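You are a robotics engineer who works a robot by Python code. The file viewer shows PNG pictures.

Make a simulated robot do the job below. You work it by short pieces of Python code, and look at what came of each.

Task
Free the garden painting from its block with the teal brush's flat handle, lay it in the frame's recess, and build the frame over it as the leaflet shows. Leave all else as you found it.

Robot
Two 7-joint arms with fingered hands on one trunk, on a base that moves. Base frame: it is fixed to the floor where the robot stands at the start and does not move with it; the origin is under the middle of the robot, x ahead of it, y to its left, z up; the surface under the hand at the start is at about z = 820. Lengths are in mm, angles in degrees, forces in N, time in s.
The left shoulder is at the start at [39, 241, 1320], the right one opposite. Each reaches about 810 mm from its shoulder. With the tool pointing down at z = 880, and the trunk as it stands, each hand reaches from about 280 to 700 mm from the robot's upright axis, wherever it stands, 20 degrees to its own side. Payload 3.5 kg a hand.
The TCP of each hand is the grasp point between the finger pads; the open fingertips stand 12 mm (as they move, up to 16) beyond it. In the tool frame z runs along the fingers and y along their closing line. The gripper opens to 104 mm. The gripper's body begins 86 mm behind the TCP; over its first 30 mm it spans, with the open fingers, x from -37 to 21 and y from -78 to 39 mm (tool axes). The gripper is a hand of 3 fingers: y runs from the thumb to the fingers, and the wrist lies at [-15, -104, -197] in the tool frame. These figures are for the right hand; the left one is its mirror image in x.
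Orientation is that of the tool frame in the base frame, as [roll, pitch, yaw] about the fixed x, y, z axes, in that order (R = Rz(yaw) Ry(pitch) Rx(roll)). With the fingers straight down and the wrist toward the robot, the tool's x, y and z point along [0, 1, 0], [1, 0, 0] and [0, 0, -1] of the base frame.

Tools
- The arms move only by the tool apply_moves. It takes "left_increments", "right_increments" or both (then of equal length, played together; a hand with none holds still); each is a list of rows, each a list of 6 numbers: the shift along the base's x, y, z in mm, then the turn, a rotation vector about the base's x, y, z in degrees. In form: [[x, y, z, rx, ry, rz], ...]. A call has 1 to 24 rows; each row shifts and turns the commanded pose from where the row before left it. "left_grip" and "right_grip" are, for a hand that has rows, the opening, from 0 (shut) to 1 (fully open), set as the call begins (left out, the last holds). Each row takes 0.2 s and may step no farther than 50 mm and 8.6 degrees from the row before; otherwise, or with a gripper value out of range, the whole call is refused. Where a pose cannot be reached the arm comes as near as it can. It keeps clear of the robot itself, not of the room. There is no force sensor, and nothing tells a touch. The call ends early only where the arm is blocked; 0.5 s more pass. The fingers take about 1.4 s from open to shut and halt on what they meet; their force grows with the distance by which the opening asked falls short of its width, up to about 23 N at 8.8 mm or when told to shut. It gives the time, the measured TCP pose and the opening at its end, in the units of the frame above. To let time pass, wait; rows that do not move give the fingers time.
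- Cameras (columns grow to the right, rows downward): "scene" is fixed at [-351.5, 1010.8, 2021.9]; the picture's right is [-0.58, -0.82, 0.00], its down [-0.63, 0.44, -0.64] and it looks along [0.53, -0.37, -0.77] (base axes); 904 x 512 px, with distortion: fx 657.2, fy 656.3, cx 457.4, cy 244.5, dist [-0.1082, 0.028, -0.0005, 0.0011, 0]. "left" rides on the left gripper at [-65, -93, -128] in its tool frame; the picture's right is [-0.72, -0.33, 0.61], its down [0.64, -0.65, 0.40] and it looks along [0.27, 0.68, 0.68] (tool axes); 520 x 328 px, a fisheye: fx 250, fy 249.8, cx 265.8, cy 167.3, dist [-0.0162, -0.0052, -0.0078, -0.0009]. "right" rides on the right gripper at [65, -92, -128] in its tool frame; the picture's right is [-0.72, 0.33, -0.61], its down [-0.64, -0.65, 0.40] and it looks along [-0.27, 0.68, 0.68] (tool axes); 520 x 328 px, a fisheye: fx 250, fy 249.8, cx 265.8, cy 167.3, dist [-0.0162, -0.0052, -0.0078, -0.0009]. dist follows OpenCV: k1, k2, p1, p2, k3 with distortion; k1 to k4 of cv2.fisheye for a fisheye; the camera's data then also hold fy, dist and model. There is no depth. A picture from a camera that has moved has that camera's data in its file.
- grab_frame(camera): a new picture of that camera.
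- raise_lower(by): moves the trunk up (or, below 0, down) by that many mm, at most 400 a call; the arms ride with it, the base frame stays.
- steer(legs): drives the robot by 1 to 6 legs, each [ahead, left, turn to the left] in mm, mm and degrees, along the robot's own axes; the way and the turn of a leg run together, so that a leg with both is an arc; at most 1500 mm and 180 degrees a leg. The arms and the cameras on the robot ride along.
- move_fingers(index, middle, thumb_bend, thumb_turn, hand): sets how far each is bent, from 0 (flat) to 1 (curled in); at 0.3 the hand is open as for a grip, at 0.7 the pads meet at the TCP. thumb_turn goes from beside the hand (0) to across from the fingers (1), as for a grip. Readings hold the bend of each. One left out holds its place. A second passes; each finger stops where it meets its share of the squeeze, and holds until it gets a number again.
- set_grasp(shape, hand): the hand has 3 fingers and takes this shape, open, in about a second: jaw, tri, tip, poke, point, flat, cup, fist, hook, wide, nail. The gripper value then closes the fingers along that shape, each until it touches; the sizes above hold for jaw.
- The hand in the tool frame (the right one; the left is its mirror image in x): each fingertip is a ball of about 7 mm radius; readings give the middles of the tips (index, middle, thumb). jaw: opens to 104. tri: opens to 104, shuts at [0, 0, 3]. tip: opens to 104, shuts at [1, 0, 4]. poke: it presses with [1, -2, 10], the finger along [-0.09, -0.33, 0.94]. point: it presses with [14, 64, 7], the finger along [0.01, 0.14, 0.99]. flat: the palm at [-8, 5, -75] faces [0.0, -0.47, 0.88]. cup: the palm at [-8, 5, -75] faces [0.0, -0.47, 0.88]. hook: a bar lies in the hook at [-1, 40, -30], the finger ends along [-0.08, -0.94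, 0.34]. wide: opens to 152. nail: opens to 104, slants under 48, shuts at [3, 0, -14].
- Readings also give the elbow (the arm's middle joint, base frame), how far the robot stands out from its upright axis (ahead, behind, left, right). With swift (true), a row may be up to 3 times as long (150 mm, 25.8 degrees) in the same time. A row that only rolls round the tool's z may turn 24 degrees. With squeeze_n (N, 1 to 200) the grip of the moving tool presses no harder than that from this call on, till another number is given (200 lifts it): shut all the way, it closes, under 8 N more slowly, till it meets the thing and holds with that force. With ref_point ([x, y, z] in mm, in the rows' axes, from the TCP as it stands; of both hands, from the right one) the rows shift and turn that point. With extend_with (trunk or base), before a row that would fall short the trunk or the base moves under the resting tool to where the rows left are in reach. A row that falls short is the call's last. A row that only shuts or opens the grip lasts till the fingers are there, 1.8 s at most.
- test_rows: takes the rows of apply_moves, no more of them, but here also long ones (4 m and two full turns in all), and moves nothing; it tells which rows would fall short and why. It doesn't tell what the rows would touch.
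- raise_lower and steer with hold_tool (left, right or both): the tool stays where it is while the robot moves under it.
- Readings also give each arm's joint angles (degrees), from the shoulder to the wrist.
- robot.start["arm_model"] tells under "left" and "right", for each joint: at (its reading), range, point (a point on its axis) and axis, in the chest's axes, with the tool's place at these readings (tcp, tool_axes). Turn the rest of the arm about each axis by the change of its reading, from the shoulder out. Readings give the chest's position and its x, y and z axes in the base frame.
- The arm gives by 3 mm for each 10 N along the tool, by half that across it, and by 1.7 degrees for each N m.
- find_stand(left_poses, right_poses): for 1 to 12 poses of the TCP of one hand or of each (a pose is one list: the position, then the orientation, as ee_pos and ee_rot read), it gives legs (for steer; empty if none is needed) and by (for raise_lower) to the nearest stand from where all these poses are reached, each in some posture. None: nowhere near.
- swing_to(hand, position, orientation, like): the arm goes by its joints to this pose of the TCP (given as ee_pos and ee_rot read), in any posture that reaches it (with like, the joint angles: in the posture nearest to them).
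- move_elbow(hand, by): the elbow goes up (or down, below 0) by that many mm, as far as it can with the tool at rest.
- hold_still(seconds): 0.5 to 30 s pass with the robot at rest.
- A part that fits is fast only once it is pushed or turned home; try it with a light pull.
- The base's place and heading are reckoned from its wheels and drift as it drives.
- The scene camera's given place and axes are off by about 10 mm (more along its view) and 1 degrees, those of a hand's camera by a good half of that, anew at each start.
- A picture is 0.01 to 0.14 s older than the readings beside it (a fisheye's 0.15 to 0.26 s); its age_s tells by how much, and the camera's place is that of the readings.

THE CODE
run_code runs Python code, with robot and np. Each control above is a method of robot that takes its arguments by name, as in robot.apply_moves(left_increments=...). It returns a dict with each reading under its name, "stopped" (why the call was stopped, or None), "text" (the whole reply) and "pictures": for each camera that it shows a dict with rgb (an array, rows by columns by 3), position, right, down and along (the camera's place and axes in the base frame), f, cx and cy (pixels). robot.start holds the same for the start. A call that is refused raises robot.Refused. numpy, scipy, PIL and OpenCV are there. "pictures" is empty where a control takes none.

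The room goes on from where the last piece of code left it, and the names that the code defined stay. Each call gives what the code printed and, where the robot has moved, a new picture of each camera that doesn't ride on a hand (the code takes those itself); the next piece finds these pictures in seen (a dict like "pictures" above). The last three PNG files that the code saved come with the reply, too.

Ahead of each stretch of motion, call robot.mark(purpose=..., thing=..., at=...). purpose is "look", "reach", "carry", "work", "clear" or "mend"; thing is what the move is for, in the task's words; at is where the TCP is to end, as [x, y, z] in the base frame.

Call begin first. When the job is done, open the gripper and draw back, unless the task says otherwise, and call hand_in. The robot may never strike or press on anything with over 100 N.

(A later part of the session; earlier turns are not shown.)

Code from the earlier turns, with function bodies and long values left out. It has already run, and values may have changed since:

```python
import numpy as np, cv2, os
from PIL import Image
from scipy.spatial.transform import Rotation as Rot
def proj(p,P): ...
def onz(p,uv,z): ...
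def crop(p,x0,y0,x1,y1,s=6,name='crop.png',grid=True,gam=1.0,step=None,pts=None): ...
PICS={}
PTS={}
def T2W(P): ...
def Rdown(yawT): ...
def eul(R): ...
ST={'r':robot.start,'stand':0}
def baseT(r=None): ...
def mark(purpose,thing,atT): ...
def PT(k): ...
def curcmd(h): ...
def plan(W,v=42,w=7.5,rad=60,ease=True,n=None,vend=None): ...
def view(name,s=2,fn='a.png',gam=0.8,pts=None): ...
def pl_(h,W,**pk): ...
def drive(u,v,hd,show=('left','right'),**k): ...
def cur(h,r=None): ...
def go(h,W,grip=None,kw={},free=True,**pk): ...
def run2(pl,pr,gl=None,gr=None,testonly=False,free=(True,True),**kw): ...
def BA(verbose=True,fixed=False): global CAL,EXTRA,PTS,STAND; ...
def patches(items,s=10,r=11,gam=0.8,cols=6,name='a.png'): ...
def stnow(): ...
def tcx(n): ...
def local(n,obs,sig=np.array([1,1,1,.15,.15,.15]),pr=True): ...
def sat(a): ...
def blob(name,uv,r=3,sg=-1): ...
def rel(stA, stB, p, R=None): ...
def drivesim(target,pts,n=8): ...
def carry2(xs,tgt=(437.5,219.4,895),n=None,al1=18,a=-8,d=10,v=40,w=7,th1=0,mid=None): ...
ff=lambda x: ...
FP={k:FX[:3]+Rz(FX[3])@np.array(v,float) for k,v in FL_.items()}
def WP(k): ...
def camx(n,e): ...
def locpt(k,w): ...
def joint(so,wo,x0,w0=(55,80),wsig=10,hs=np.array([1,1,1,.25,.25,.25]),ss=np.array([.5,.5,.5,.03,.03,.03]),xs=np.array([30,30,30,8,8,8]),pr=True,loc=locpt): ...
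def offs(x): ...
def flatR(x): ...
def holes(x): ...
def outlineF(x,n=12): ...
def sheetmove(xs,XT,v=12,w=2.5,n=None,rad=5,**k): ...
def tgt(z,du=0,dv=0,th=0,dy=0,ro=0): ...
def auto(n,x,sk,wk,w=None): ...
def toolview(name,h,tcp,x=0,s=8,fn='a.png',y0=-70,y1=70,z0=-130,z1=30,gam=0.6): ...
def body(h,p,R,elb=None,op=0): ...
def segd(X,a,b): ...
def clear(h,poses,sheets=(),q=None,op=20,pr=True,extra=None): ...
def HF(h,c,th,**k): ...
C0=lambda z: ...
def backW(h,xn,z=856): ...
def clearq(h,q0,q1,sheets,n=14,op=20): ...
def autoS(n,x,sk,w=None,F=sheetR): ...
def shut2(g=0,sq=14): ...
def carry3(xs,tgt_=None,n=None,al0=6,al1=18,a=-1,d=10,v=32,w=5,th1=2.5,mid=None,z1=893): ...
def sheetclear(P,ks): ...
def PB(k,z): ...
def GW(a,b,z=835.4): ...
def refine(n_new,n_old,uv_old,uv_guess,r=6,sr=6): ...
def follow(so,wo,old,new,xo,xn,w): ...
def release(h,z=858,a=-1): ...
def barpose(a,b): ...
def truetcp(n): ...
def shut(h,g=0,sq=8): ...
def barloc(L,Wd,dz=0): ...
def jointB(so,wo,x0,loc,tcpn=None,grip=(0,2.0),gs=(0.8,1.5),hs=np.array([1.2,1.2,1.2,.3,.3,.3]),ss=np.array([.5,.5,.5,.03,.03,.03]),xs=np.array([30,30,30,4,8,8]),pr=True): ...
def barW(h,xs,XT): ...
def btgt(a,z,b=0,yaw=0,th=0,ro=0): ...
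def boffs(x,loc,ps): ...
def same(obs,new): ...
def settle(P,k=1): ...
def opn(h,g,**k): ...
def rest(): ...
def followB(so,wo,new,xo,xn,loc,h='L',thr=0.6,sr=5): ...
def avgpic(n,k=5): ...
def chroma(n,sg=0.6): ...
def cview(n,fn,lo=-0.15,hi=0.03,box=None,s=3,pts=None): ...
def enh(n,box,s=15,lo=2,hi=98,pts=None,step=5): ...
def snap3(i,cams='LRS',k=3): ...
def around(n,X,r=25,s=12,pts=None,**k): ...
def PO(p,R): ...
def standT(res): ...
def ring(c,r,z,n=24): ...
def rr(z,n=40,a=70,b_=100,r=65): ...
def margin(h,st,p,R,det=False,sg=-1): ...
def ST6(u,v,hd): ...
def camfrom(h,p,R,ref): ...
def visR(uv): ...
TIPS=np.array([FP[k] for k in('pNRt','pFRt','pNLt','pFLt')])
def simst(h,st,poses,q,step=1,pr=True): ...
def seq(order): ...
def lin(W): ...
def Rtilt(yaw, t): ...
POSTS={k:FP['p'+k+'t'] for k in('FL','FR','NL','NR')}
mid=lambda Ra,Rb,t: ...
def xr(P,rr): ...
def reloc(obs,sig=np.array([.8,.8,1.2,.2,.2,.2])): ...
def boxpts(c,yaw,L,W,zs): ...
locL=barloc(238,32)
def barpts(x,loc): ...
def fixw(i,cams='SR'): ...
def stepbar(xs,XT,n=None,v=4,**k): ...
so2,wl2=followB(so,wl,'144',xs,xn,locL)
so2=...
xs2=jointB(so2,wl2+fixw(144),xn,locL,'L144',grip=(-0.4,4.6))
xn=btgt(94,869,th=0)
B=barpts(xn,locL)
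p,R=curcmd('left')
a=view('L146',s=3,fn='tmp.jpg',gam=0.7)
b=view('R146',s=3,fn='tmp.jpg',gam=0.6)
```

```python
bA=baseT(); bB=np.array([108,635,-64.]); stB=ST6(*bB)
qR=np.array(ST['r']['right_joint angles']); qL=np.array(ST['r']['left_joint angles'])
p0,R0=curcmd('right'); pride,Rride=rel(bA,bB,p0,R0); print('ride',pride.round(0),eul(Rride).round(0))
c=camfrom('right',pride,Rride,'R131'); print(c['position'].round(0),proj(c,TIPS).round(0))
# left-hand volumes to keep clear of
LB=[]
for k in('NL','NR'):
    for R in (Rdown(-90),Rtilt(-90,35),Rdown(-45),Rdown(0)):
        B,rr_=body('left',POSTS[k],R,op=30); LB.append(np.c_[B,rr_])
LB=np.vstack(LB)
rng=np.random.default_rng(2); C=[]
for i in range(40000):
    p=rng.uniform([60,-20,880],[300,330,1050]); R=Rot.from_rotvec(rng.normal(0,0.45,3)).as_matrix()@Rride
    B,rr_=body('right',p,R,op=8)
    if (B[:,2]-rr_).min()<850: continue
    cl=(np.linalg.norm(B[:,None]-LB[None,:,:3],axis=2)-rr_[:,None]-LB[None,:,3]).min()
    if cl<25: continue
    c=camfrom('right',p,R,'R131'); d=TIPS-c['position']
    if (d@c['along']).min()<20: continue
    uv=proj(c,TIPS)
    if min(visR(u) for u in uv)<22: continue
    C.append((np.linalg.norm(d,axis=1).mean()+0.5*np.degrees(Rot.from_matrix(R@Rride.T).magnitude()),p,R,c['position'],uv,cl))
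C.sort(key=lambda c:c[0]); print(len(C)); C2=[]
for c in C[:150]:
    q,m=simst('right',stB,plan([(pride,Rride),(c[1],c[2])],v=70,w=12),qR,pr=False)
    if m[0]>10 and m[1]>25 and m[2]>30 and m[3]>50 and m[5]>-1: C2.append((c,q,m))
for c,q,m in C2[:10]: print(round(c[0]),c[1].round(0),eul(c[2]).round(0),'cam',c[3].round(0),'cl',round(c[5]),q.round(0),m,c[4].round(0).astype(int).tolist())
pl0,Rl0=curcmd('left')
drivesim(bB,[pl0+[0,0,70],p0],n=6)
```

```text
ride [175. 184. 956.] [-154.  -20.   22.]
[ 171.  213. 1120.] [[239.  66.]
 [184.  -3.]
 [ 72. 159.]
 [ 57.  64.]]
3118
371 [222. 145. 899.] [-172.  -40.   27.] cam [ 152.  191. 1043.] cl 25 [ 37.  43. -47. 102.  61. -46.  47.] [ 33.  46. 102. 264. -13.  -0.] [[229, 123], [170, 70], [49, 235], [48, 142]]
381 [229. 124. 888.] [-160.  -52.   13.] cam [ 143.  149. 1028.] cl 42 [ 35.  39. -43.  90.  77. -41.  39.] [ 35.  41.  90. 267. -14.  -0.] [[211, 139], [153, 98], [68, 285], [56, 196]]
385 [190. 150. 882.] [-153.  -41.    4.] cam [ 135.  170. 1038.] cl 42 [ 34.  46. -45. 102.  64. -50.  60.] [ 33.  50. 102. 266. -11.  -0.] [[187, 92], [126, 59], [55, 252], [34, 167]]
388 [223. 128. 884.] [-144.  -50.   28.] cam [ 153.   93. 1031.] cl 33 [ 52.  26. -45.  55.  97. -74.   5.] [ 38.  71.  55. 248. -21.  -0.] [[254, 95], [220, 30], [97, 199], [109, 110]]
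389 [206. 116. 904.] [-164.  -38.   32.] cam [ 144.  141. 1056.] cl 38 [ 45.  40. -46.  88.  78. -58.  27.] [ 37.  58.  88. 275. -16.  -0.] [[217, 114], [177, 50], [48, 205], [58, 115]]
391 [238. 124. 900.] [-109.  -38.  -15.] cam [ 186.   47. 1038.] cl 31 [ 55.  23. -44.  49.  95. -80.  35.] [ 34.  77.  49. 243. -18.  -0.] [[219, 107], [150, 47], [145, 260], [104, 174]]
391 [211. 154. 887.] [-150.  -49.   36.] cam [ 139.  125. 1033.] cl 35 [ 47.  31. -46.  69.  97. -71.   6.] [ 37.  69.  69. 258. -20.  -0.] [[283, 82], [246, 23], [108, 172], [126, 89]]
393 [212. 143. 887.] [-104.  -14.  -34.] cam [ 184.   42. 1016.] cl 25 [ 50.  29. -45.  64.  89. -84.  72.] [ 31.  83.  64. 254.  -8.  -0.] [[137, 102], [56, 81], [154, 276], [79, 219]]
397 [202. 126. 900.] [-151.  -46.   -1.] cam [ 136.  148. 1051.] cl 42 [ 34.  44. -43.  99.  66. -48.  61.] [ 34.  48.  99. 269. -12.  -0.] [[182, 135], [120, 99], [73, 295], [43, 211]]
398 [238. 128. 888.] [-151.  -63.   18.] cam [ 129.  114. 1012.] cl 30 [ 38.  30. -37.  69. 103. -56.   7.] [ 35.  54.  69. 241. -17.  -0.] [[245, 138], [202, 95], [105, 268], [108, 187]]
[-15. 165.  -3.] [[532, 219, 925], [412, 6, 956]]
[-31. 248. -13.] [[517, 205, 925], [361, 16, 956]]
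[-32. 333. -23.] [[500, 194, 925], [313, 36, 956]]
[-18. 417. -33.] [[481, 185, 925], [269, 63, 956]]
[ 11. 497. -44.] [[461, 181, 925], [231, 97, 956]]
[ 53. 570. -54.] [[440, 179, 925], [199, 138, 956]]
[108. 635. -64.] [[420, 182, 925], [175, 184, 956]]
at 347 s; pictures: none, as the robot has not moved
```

```python
PARKB=(C2[1][0][1],C2[1][0][2])
p,R=curcmd('left')
r=go('left',[(p+[0,0,35],R),(p+[0,5,72],Rdown(0))],rad=20,v=30)
mark('reach','short rail',(729,521,841))
r=drive(*bB); print(r.get('stopped'),r['text'][:200])
snap3(147,k=1)
a=view('L147',s=3,fn='tmp.jpg',gam=0.7,pts=np.array([FP[k] for k in FP if k[0] in'pc'])); b=view('R147',s=3,fn='tmp.jpg',gam=0.7,pts=np.array([FP[k] for k in FP if k[0] in'pc'])); Image.fromarray(np.vstack([a,b])).save('b.png')
```

```text
left t 348.7 [532.4 224.5 926.1] z [ 0.    -0.003 -1.   ] y [ 1. -0.  0.] w 37.1 elb [ 282.  466. 1048.] q [51, 18, -54, 97, 16, -89, 56]
   err [ 0.5  0.4 -1.6] [-0.24 -0.03 -0.04]
left t 351.8 [402.9 172.8 925.2] z [-0.001 -0.001 -1.   ] y [ 0.451 -0.893  0.001] w 37.1 elb [ 504.  509. 1047.] q [51, 17, -54, 97, 16, -89, 56]
right t 351.8 [154.4 181.8 955.8] z [ 0.137  0.514 -0.847] y [ 0.453 -0.793 -0.408] w 6.7 elb [-194.  241. 1101.] q [53, 44, -52, 112, 66, -82, 60]
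leg [-163.7, 482.7, -61.1] base [107.6 634.5 -66.2]
None time: 351.8
left_ee_pos: [304.6, 288.6, 925.1]
left_ee_rot: [-180.0, 0.1, 46.7]
left_grip_width: 37.1
left_shape: jaw
left_bend: [0.55, 0.55, 0.57, 1.0]
left_fingertips: [[-5.5, 25.5, 3.6], [10.8, 25.
at 352 s; pictures: scene, b.png
```

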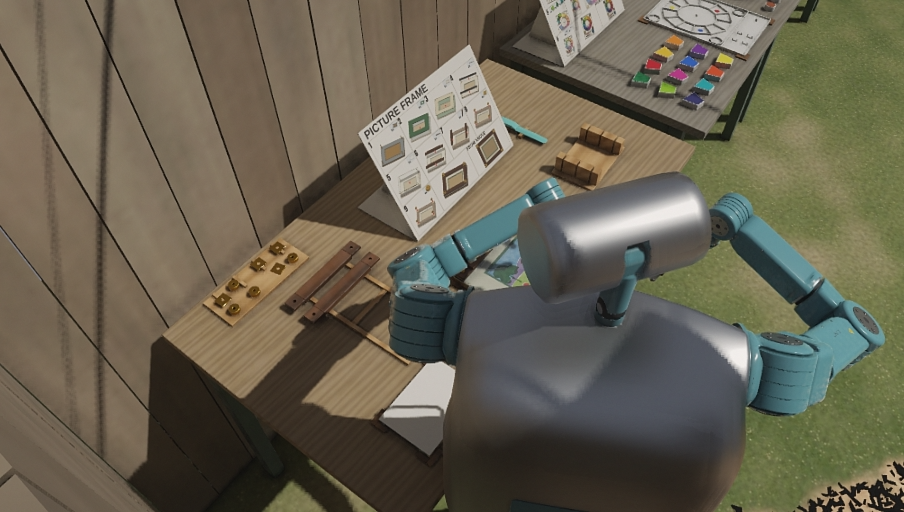

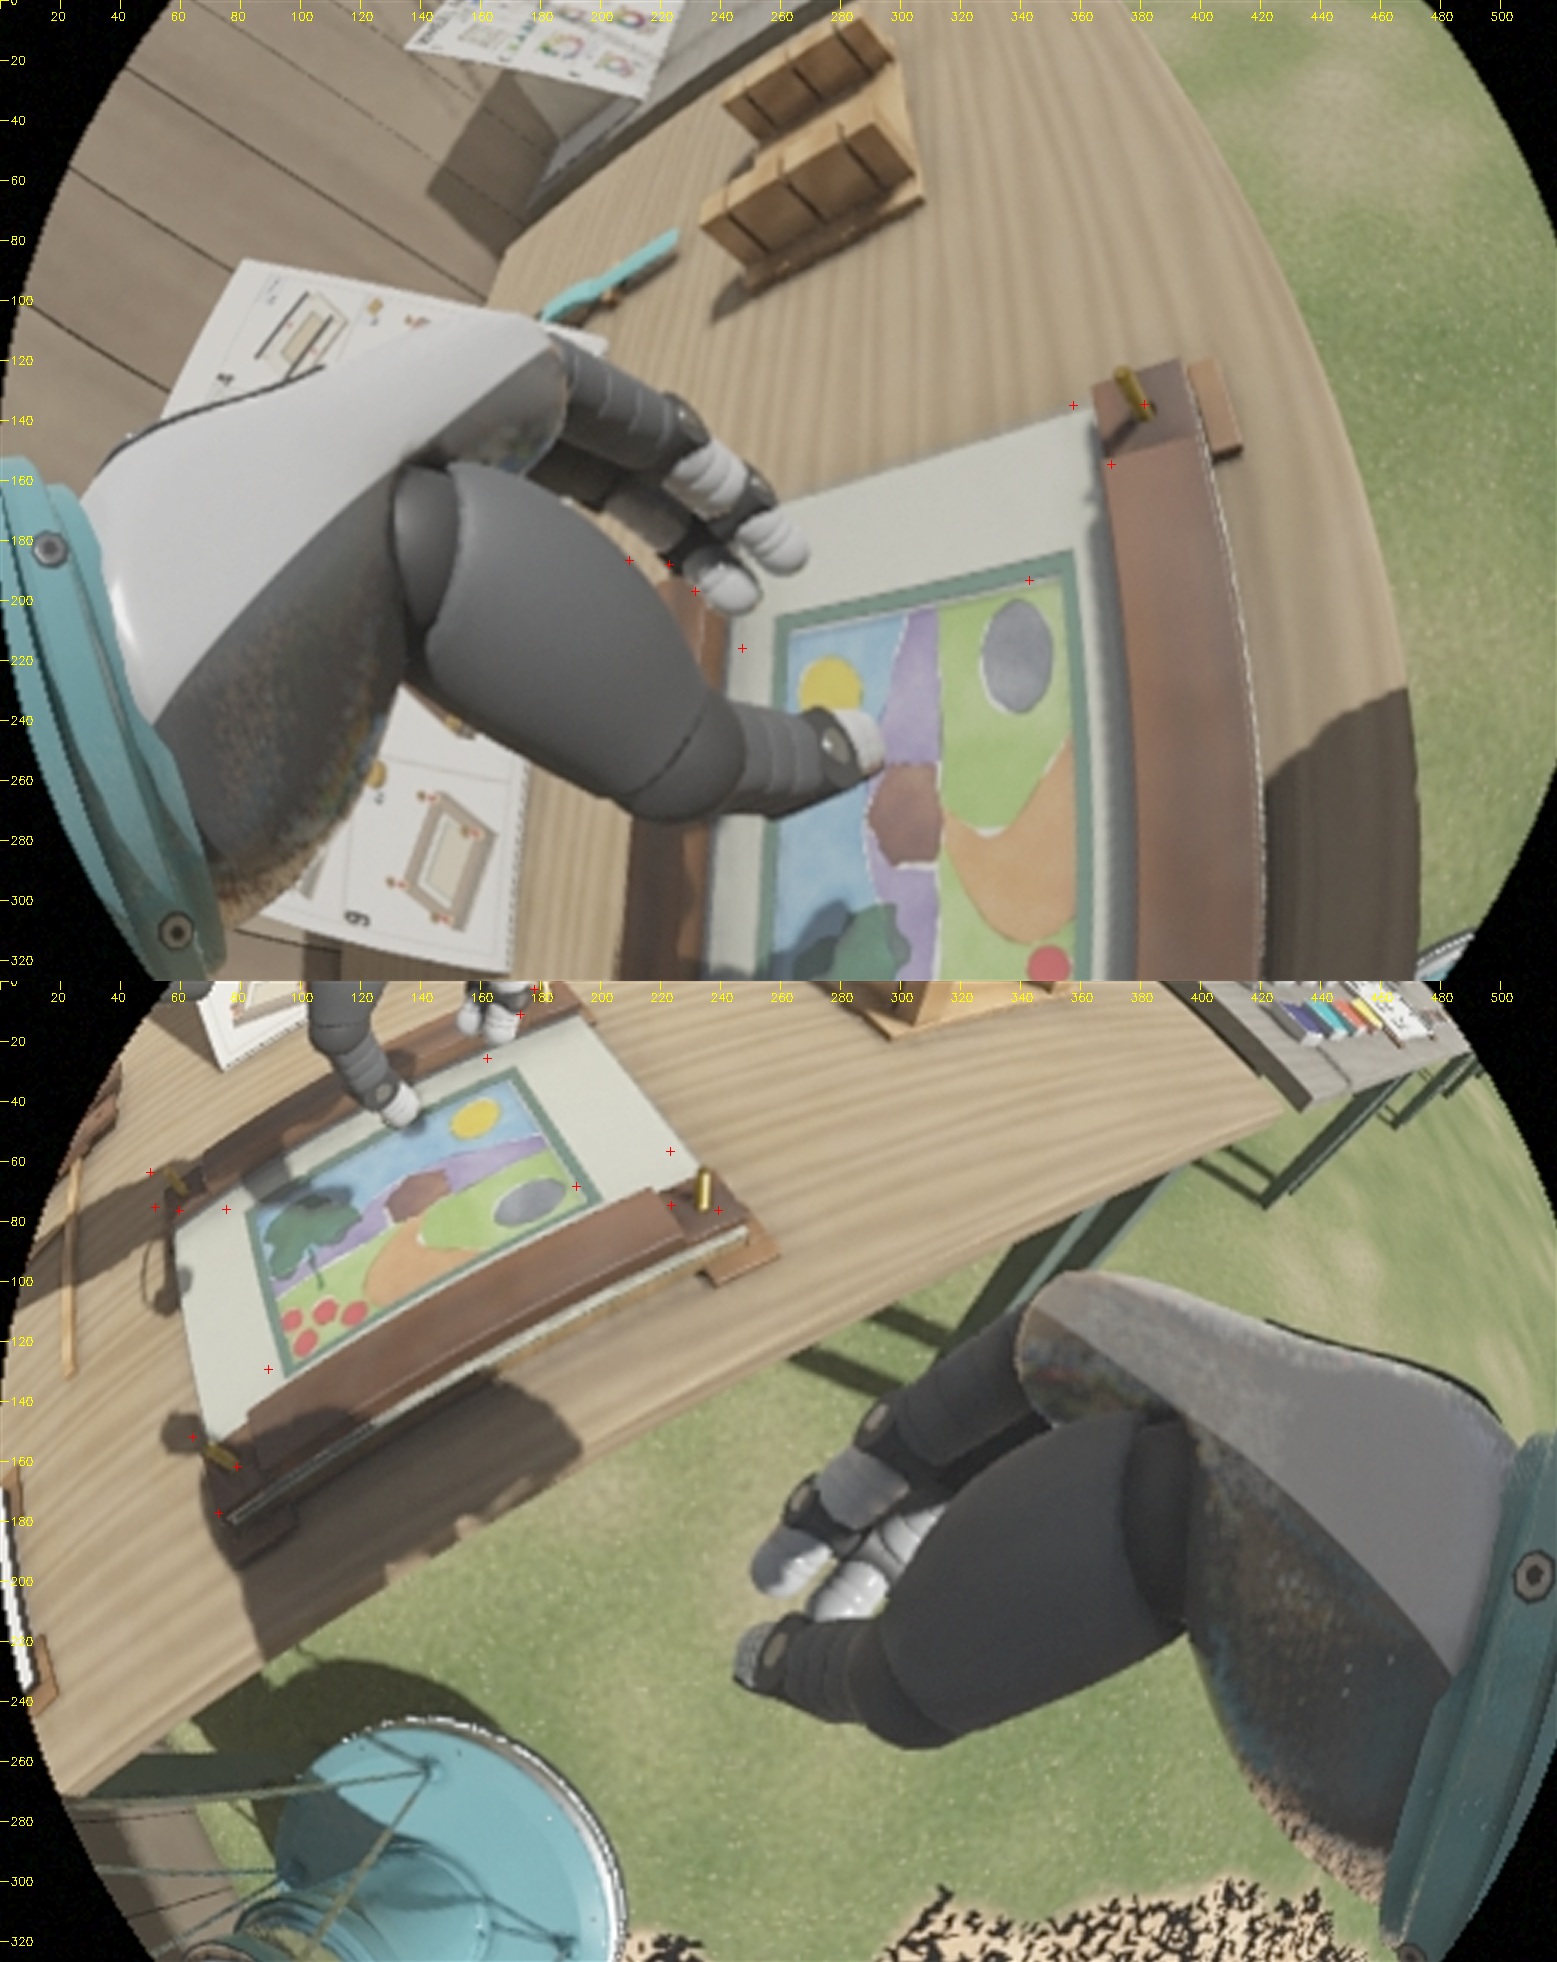

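```python
ob=[('L147','pNRt',(374.3,124.3)),('L147','cwBR',(357.6,183)),('L147','cwTR',(258.3,205.3)),('R147','pNRt',(234.5,63)),('R147','pNLt',(69.5,154.5)),('R147','pFLt',(55.5,63.5)),('R147','cwTL',(82,78)),('R147','cwTR',(171.3,28)),('R147','cwBR',(201,73.5)),('R147','cwBL',(94.5,132.5))]
reloc(ob); patches(ob,s=14,r=10,cols=5,gam=0.7)
for h in('left','right'): print(h,curcmd(h)[0].round(1))
```

```text
base [107.6 634.5 -66.2] -> [107.08 633.2  -64.39] {'L147': [-0.52, -0.26, -0.21, 0.02, 0.1, 0.11], 'R147': [0.02, 0.26, -0.36, -0.08, 0.09, -0.13]}
[('R147', 'pNLt', [-0.2, 1.1]), ('R147', 'cwTL', [-0.6, -1.3]), ('R147', 'cwBL', [0.7, 0.1])]
left [416.6 180.9 925.2]
right [168.  182.2 955.8]
at 352 s; pictures: a.png
```

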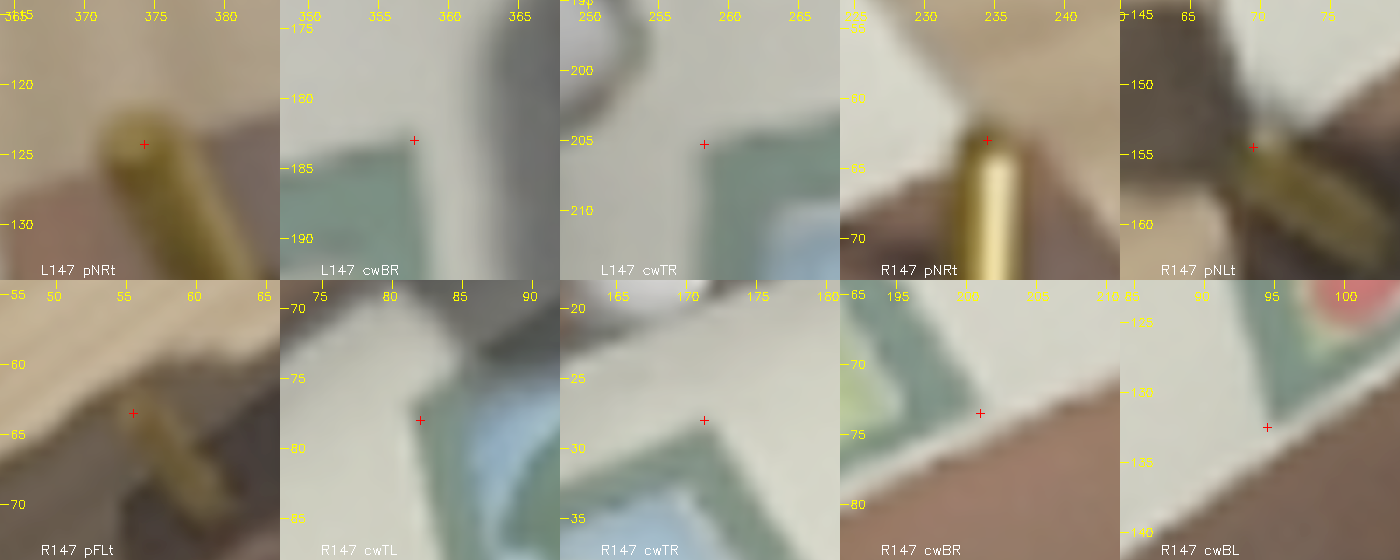

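```python
ob=[('L147','pNRt',(373.9,124.0)),('L147','cwBR',(357.4,183)),('L147','cwTR',(257.9,205.1)),('R147','pNRt',(234.5,63.3)),('R147','pNLt',(69.7,155.3)),('R147','pFLt',(55.5,63.2)),('R147','cwTL',(81.3,76.8)),('R147','cwTR',(171.3,28)),('R147','cwBR',(201.3,73.5)),('R147','cwBL',(95.1,132.6))]
reloc(ob)
qL=np.array(ST['r']['left_joint angles']); Dm=Rdown(-2); D9=Rdown(-92)
W=[curcmd('left'),((700,495,915),Dm),((728,521,885),Dm),((728,521,841),Dm),((728,521,905),Dm),((437.5,100,905),D9),((437.5,100,857),D9),((437.5,100,905),D9),((786,521,905),Dm),((786,521,841),Dm),((786,521,905),Dm),((437.5,338,905),D9),((437.5,338,857),D9)]
q,m=simst('left',stnow(),lin(W),qL,step=3); print(m)
```

```text
base [107.1 633.2 -64.4] -> [107.64 633.44 -64.4 ] {'L147': [-0.17, -0.31, -0.26, 0.01, 0.02, 0.13], 'R147': [-0.14, 0.03, -0.55, -0.03, 0.02, -0.08]}
[]
   [437. 203. 924.] [49, 21, -52, 102, 16, -92, 58] sw 49 td 213 e 0.0 elb [ 518.  537. 1043.] wr [ 393.  300. 1122.]
   [557. 337. 920.] [34, 43, -40, 121, 16, -101, 74] sw 55 td 228 e 0.0 elb [ 576.  656. 1045.] wr [ 477.  405. 1117.]
   [677. 470. 916.] [10, 66, -18, 124, 26, -95, 93] sw 73 td 284 e 0.1 elb [ 609.  775. 1113.] wr [ 575.  497. 1113.]
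   [726. 518. 903.] [-9, 78, -7, 119, 32, -81, 100] sw 89 td 319 e 0.0 elb [ 618.  808. 1172.] wr [ 622.  537. 1100.]
   [627. 374. 905.] [25, 55, -31, 119, 22, -87, 70] sw 64 td 268 e 0.1 elb [ 599.  718. 1074.] wr [ 548.  444. 1102.]
   [525. 227. 905.] [45, 34, -45, 101, 26, -77, 44] sw 53 td 253 e 0.1 elb [ 563.  594. 1050.] wr [ 494.  328. 1102.]
   [438. 100. 880.] [59, 12, -54, 63, 39, -58, 12] sw 51 td 217 e 0.1 elb [ 494.  481. 1076.] wr [ 456.  204. 1077.]
   [513. 191. 905.] [50, 30, -49, 92, 30, -72, 36] sw 54 td 258 e 0.1 elb [ 557.  565. 1061.] wr [ 496.  295. 1102.]
   [627. 329. 905.] [34, 52, -37, 111, 26, -80, 61] sw 63 td 285 e 0.0 elb [ 602.  687. 1076.] wr [ 561.  412. 1102.]
   [742. 467. 905.] [12, 74, -23, 111, 32, -76, 85] sw 83 td 333 e 0.1 elb [ 622.  781. 1151.] wr [ 644.  506. 1102.]
   [786. 521. 897.] [2, 82, -18, 106, 36, -71, 95] sw 94 td 358 e 0.1 elb [ 626.  797. 1188.] wr [ 682.  540. 1094.]
   [654. 452. 905.] [5, 78, -22, 126, 29, -69, 79] sw 88 td 283 e 0.2 elb [ 622.  795. 1166.] wr [ 578.  525. 1102.]
   [515. 379. 905.] [20, 60, -36, 132, 30, -71, 48] sw 69 td 218 e 0.0 elb [ 603.  741. 1086.] wr [ 497.  483. 1102.]
   [438. 338. 857.] [26, 47, -47, 123, 29, -64, 31] sw 61 td 206 e 0.0 elb [ 575.  695. 1041.] wr [ 456.  442. 1054.]
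[ 12.  58.  63. 203. -15.  -0.]
at 352 s; pictures: none, as the robot has not moved
```

```python
G5=np.array([727.3,521.5,841.5])
WL=[(np.array([700,495,912.]),Dm),(G5+[0,0,40],Dm)]
n=len(pl_('left',WL,rad=30)); PL=pl_('left',WL,rad=30,n=n); PR=pl_('right',[PARKB],n=n)
r=run2(PL,PR,gl=0.39); rest(); snap3(148,'LR',k=2)
a=view('L148',s=3,fn='tmp.jpg',gam=0.7,pts=np.array([PT(k) for k in('h5R','h6R')])); b=view('R148',s=3,fn='tmp.jpg',gam=0.7,pts=np.array([FP[k] for k in FP if k[0]=='c' or k[-1]=='t'])); Image.fromarray(np.vstack([a,b])).save('b.png')
print([k for k in PTS if k[0]=='h'])
```

```text
left t 354.8 [726.2 521.4 882.8] z [-0.004 -0.003 -1.   ] y [ 0.999 -0.033 -0.004] w 38.2 elb [ 612.  811. 1154.] q [-9, 75, -8, 117, 28, -80, 99]
right t 354.8 [230.2 125.4 889. ] z [ 0.642  0.504 -0.577] y [ 0.482 -0.851 -0.207] w 6.7 elb [-176.  278. 1033.] q [35, 38, -42, 90, 77, -42, 38]
   err [array([-1.4,  0.1,  2.3]), array([0.5, 1.2, 1.7])]
['h1L', 'h2L', 'h3L', 'h1R', 'h2R', 'h3R', 'h4R', 'h4L', 'h5R', 'h6R']
at 355 s; pictures: scene, b.png
```

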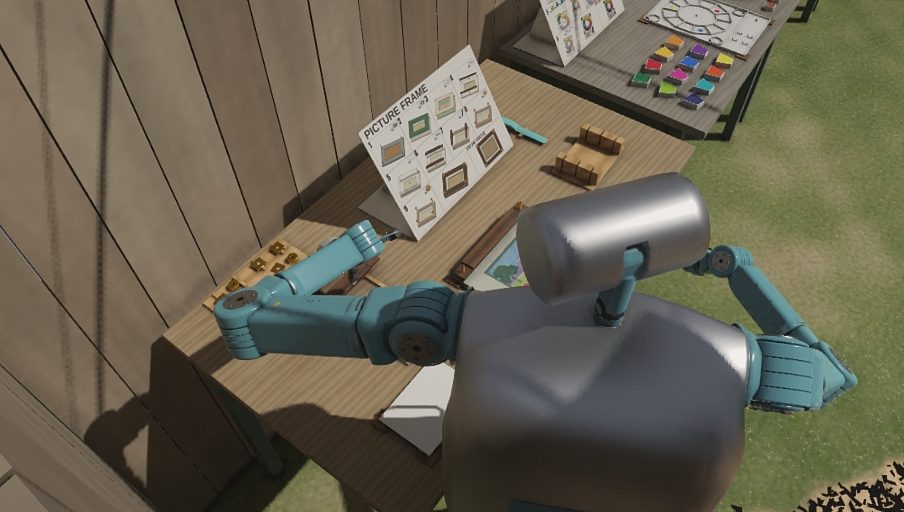

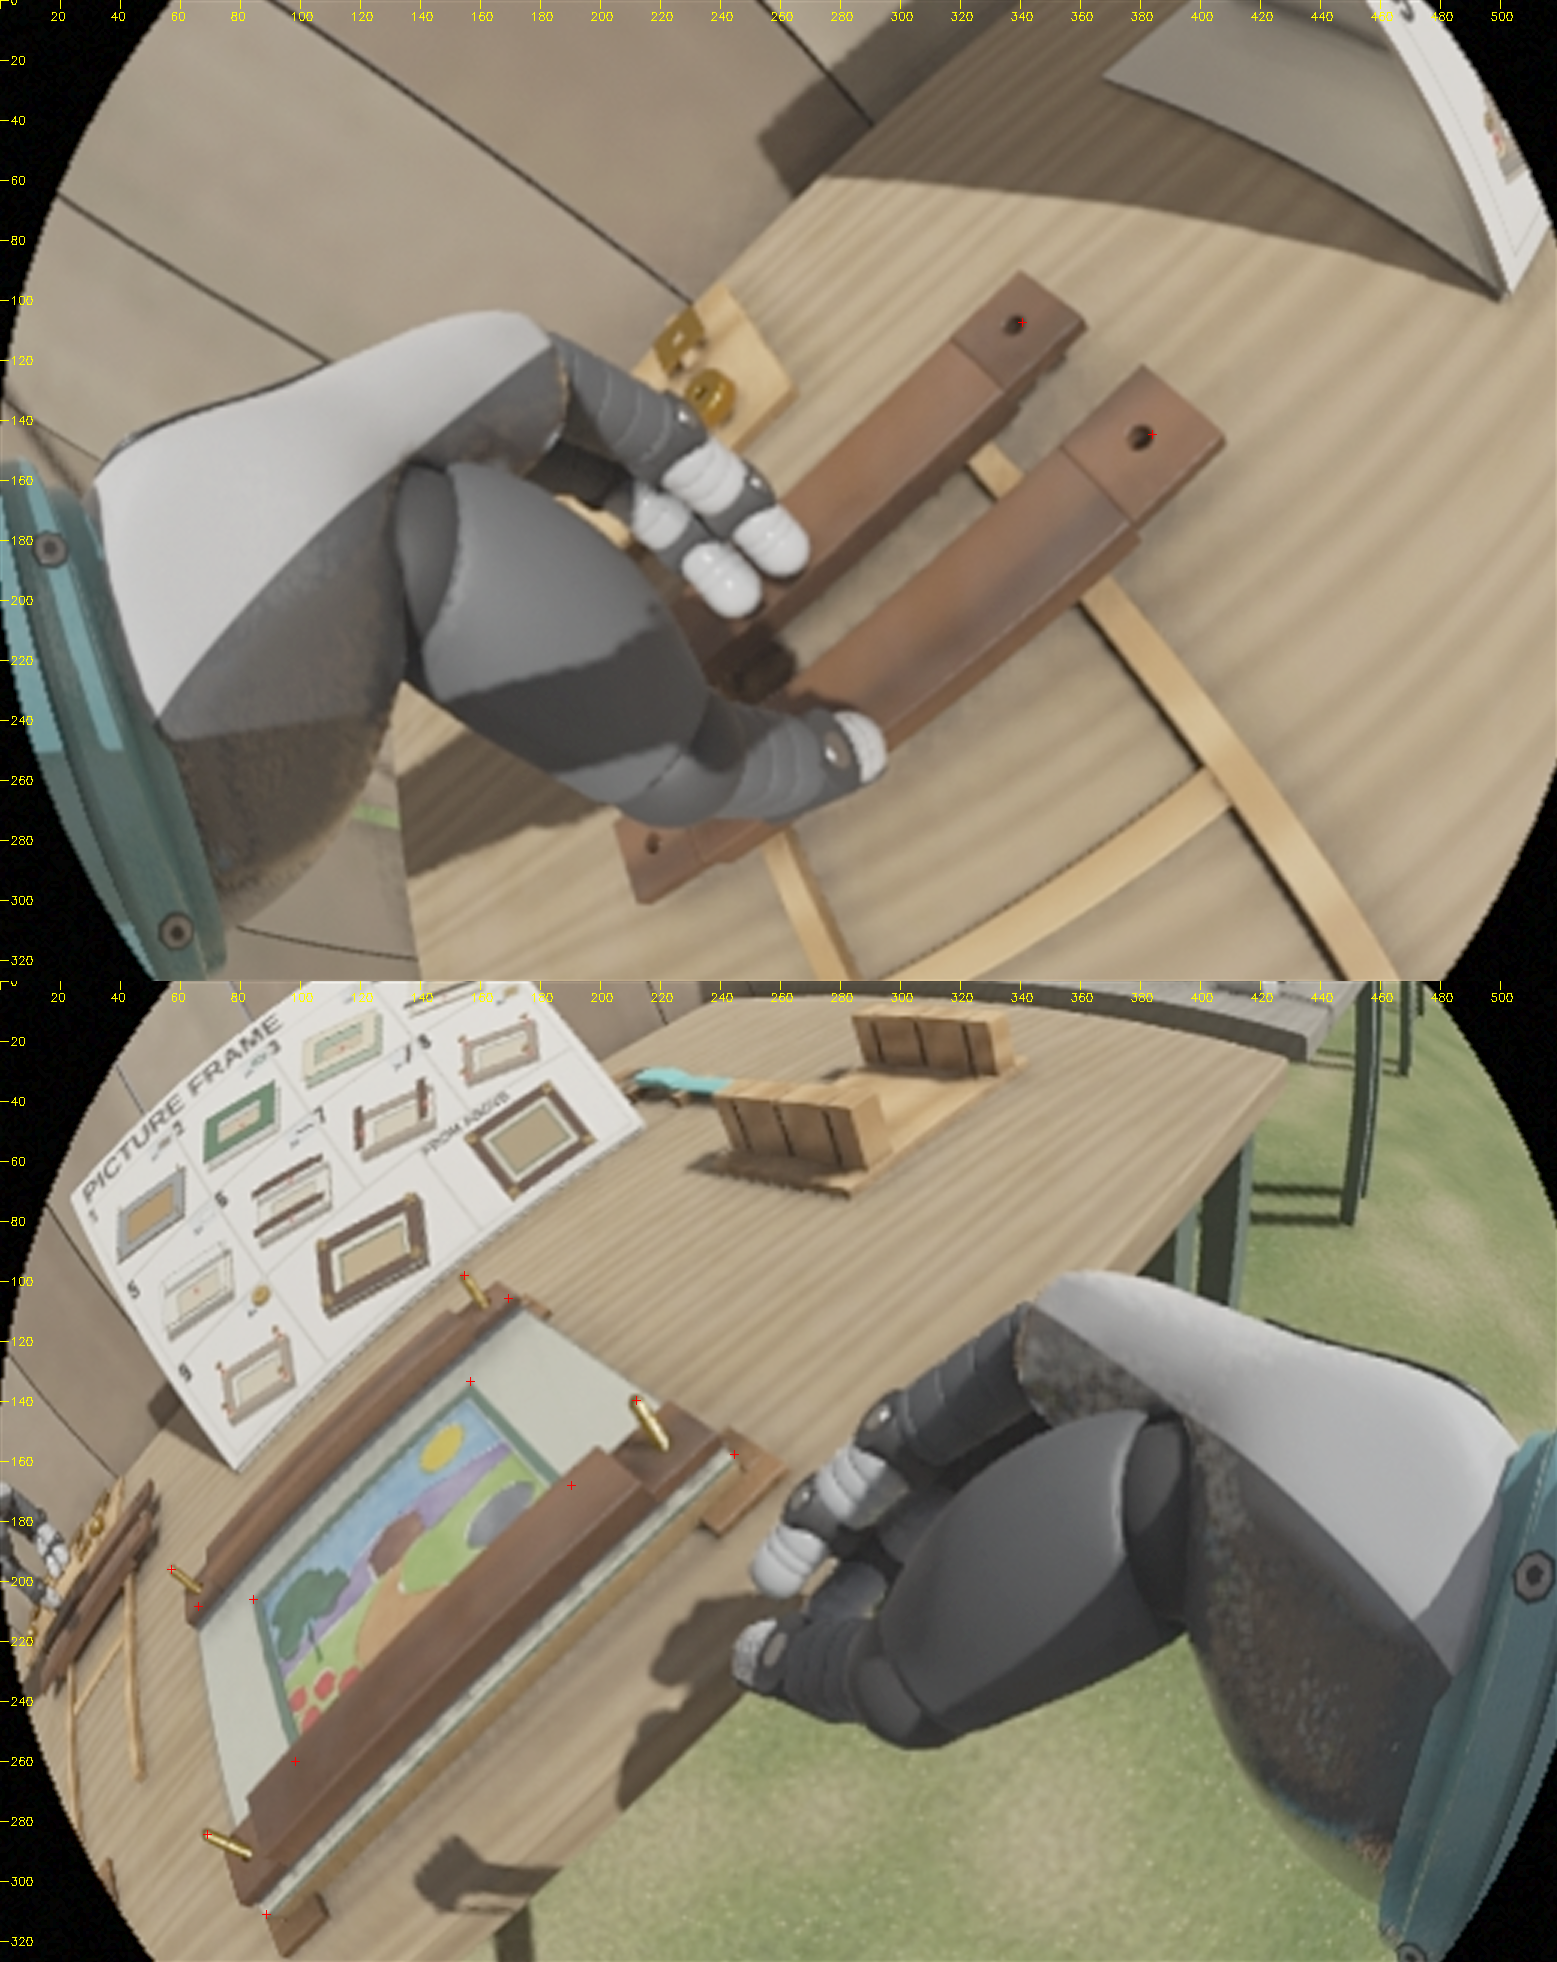

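```python
EXTRA['S146']=EXTRA['S137']; cS=tcx('S146')
HS5={}
for k,g in(('h5R',(728.8,427.8)),('h6R',(786.7,428.4)),('h5L',(728.5,615.8)),('h6L',(786.5,616.4))):
    uv=blob('S146',proj(cS,np.array([*g,842.5]))[0],r=3); HS5[k]=onz(cS,uv,842.5)[0]; print(k,np.round(uv,1),HS5[k].round(1))
dR=np.mean([PT(k)-HS5[k] for k in('h5R','h6R')],0); print(dR.round(2))
for k in('h5L','h6L'): PTS[k]=T2W(HS5[k]+dR); print(k,PT(k).round(1))
it=[('L148',k,blob('L148',g,r=r_)) for k,g,r_ in(('h5R',(380.3,145.6),6),('h6R',(338,108.3),5),('h5L',(217.5,281.5),4))]
patches(it,s=14,r=10,cols=3)
local('L148',[(k,uv) for _,k,uv in it],sig=np.array([2,2,2,.15,.15,.15])); tp,tR=truetcp('L148'); print('true',tp.round(1),'model',cur('left')[0].round(1),'cmd',curcmd('left')[0].round(1),eul(tR).round(2))
c=tcx('L148'); print([onz(c,uv,842.5)[0].round(1) for _,k,uv in it])
ims=[around('R148',FP[k],r=16,s=15,pts=[FP[k],PB(k[:3]+'b',848.4)],hi=99) for k in('pNLt','pNRt','pFLt','pFRt')]+[around('R148',FP[k],r=16,s=15,pts=[FP[k]],hi=99) for k in('cwTL','cwTR','cBL','cBR')]
Image.fromarray(np.vstack([np.hstack(ims[:4]),np.hstack(ims[4:])])).save('b.png')
```

```text
h5R [369.9 258. ] [729.1 427.2 842.5]
h6R [350.9 246.7] [787.5 427.7 842.5]
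h5L [313.5 313.7] [727.4 616.1 842.5]
h6L [294.3 300.7] [785.7 616.2 842.5]
[-0.62  0.68  0.28]
h5L [726.8 616.8 842.8]
h6L [785.1 616.9 842.8]
L148 extra [ 1.39 -0.44 -3.32  0.08 -0.01  0.12] res 0.29
true [723.7 519.5 884.1] model [726.5 521.5 882.6] cmd [726.8 521.5 882.2] [-179.85    0.18   88.23]
[array([728.7, 427.9, 842.5]), array([787.1, 428.2, 842.5]), array([727.1, 617. , 842.5])]
at 355 s; pictures: a.png, b.png
```

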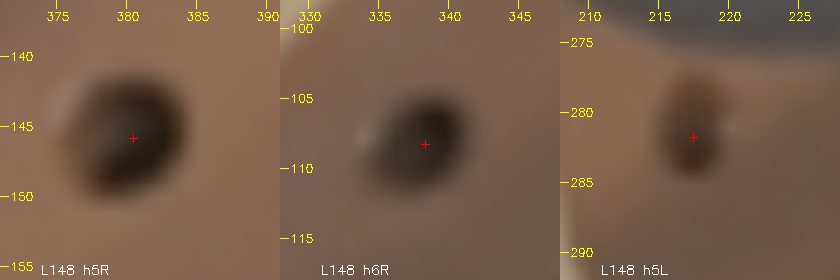

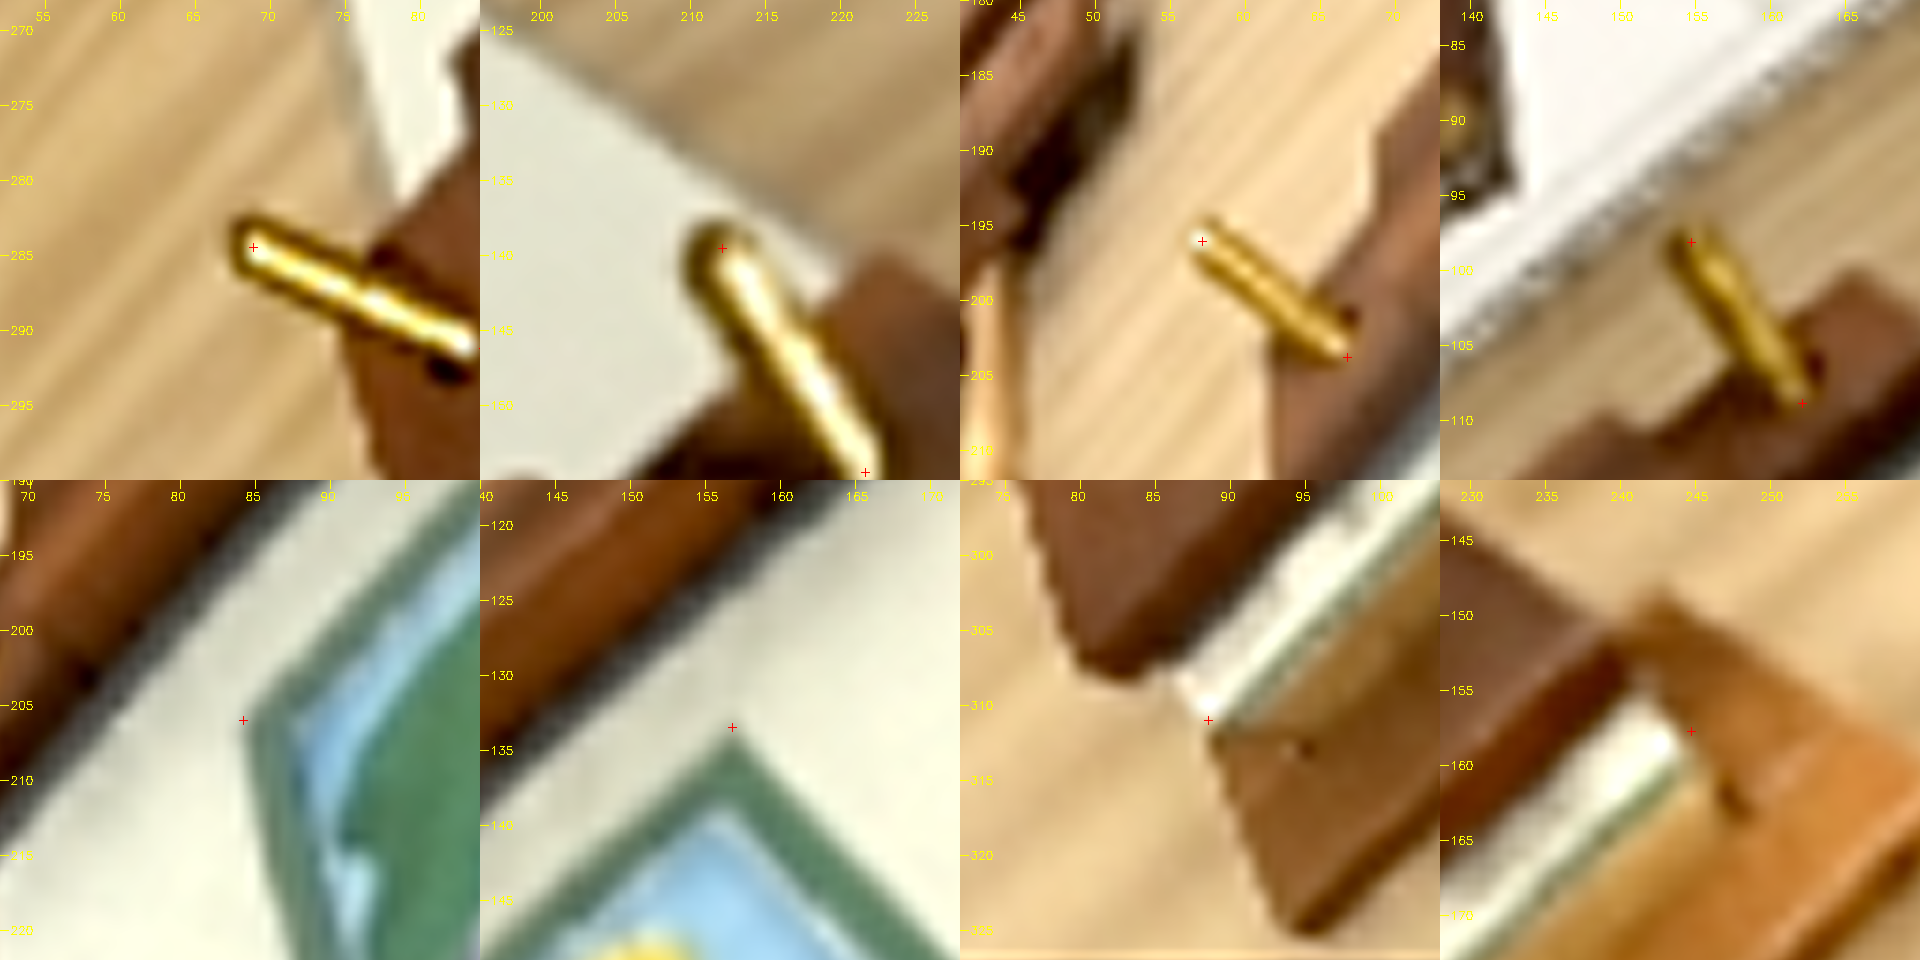

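```python
RW=[('pNLt',(68.9,284.3)),('pNRt',(211.9,139.7)),('pFLt',(57.2,195.9)),('pFRt',(154.6,98.1)),('cwTL',(84.2,205.9)),('cwTR',(156.8,133.5))]
local('R148',[(FP[k],uv) for k,uv in RW])
print(ST['r']['left_fingertips'])
G5=np.array([727.6+3.1,522.9+2.0,841.3-1.7]); RG=Rdown(-2.0)
r=go('left',[(G5+[0,0,20],RG),(G5,RG)],v=20,vend=6,rad=5)
e=cur('left',r)[0]-G5; print(e.round(1),r['left_fingertips'])
def gripcheck(i,keys,ex):
    snap3(i,'L',k=2); n='L%d'%i; EXTRA[n]=EXTRA[ex]
    it=[(n,k,blob(n,proj(tcx(n),PT(k))[0],r=7 if k==keys[1] else 4)) for k in keys]
    tp,tR=truetcp(n); print('true',tp.round(1),'cmd',curcmd('left')[0].round(1),ST['r']['left_fingertips'])
    c=tcx(n); HH=[onz(c,uv,PT(k)[2])[0] for (_,k,uv) in it]; print(np.round(HH,1),[PT(k).round(1) for k in keys])
    view(n,s=3,fn='a.png',gam=0.7,pts=np.array([PT(k) for k in keys])); return HH
if e[2]<3:
    r=shut('left',0,7); rest(); HH=gripcheck(149,('h5L','h5R','h6R'),'L148')
```

```text
R148 extra [ 0.31 -0.17 -0.28  0.02  0.01  0.03] res 0.08
[[-6.0, 27.4, 3.6], [10.9, 27.1, 4.3], [0.2, -28.3, 3.1]]
left t 356.8 [732.1 524.6 841.7] z [ 0.002 -0.003 -1.   ] y [ 0.999 -0.033  0.002] w 38.1 elb [ 601.  810. 1123.] q [-7, 69, -13, 112, 22, -77, 97]
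   err [ 2.  -0.5  3. ] [-0.21 -0.17  0.16]
[ 2.  -0.5  3. ] [[-6.0, 27.4, 3.6], [10.9, 27.1, 4.3], [0.2, -28.3, 3.1]]
at 357 s; pictures: scene
```

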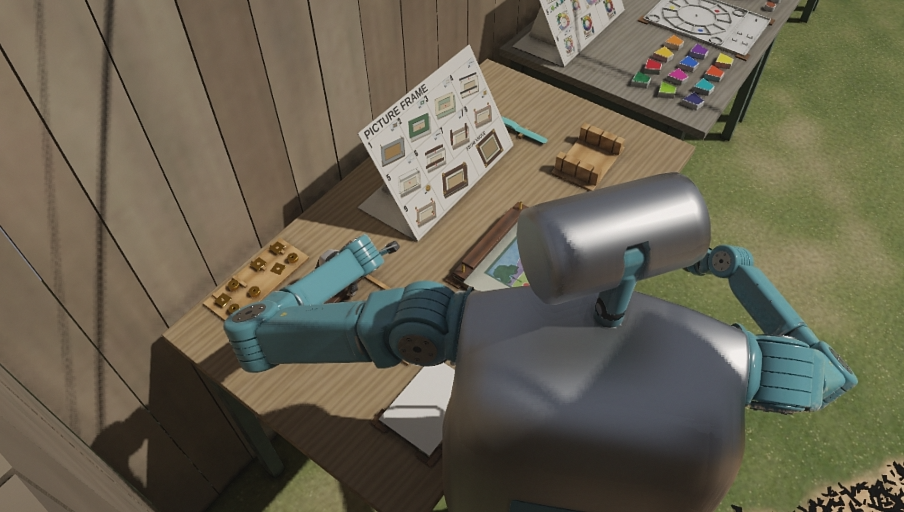

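```python
r=rest(); print(r['left_fingertips'],cur('left',r)[0].round(1)); snap3(149,'L',k=2); EXTRA['L149']=EXTRA['L148']
it=[('L149',k,blob('L149',proj(tcx('L149'),PT(k))[0],r=7 if k=='h5R' else 4)) for k in('h5L','h5R','h6R')]
print([(k,np.round(uv,1).tolist()) for _,k,uv in it])
local('L149',[(k,uv) for _,k,uv in it],sig=np.array([2,2,2,.15,.15,.15])); tp,tR=truetcp('L149'); print('true',tp.round(1),'model',cur('left')[0].round(1))
tips=tp+np.array(ST['r']['left_fingertips'])@tR.T; print(tips.round(1))
P=np.vstack([boxpts((727.9,522.4),0.55,156,32,[842.4,830.4]),boxpts((786,522.6),0.5,156,32,[842.4,830.4])])
crop(PICS['L149'],170,80,410,300,s=6,name='a.png',gam=0.6,pts=proj(tcx('L149'),np.vstack([P,tips])));
```

```text
[[-6.0, 27.4, 3.6], [10.9, 27.1, 4.3], [0.2, -28.3, 3.1]] [732.5 525.  842.2]
[('h5L', [186.7, 279.8]), ('h5R', [372.7, 116.0]), ('h6R', [323.4, 78.9])]
L149 extra [ 0.99 -0.34 -4.18  0.17 -0.01  0.13] res 0.48
true [728.6 523.1 843.6] model [732.  524.9 841.5]
[[755.8 516.3 840.1]
 [756.  533.2 839.4]
 [700.3 524.2 840.4]]
at 357 s; pictures: scene, a.png
```

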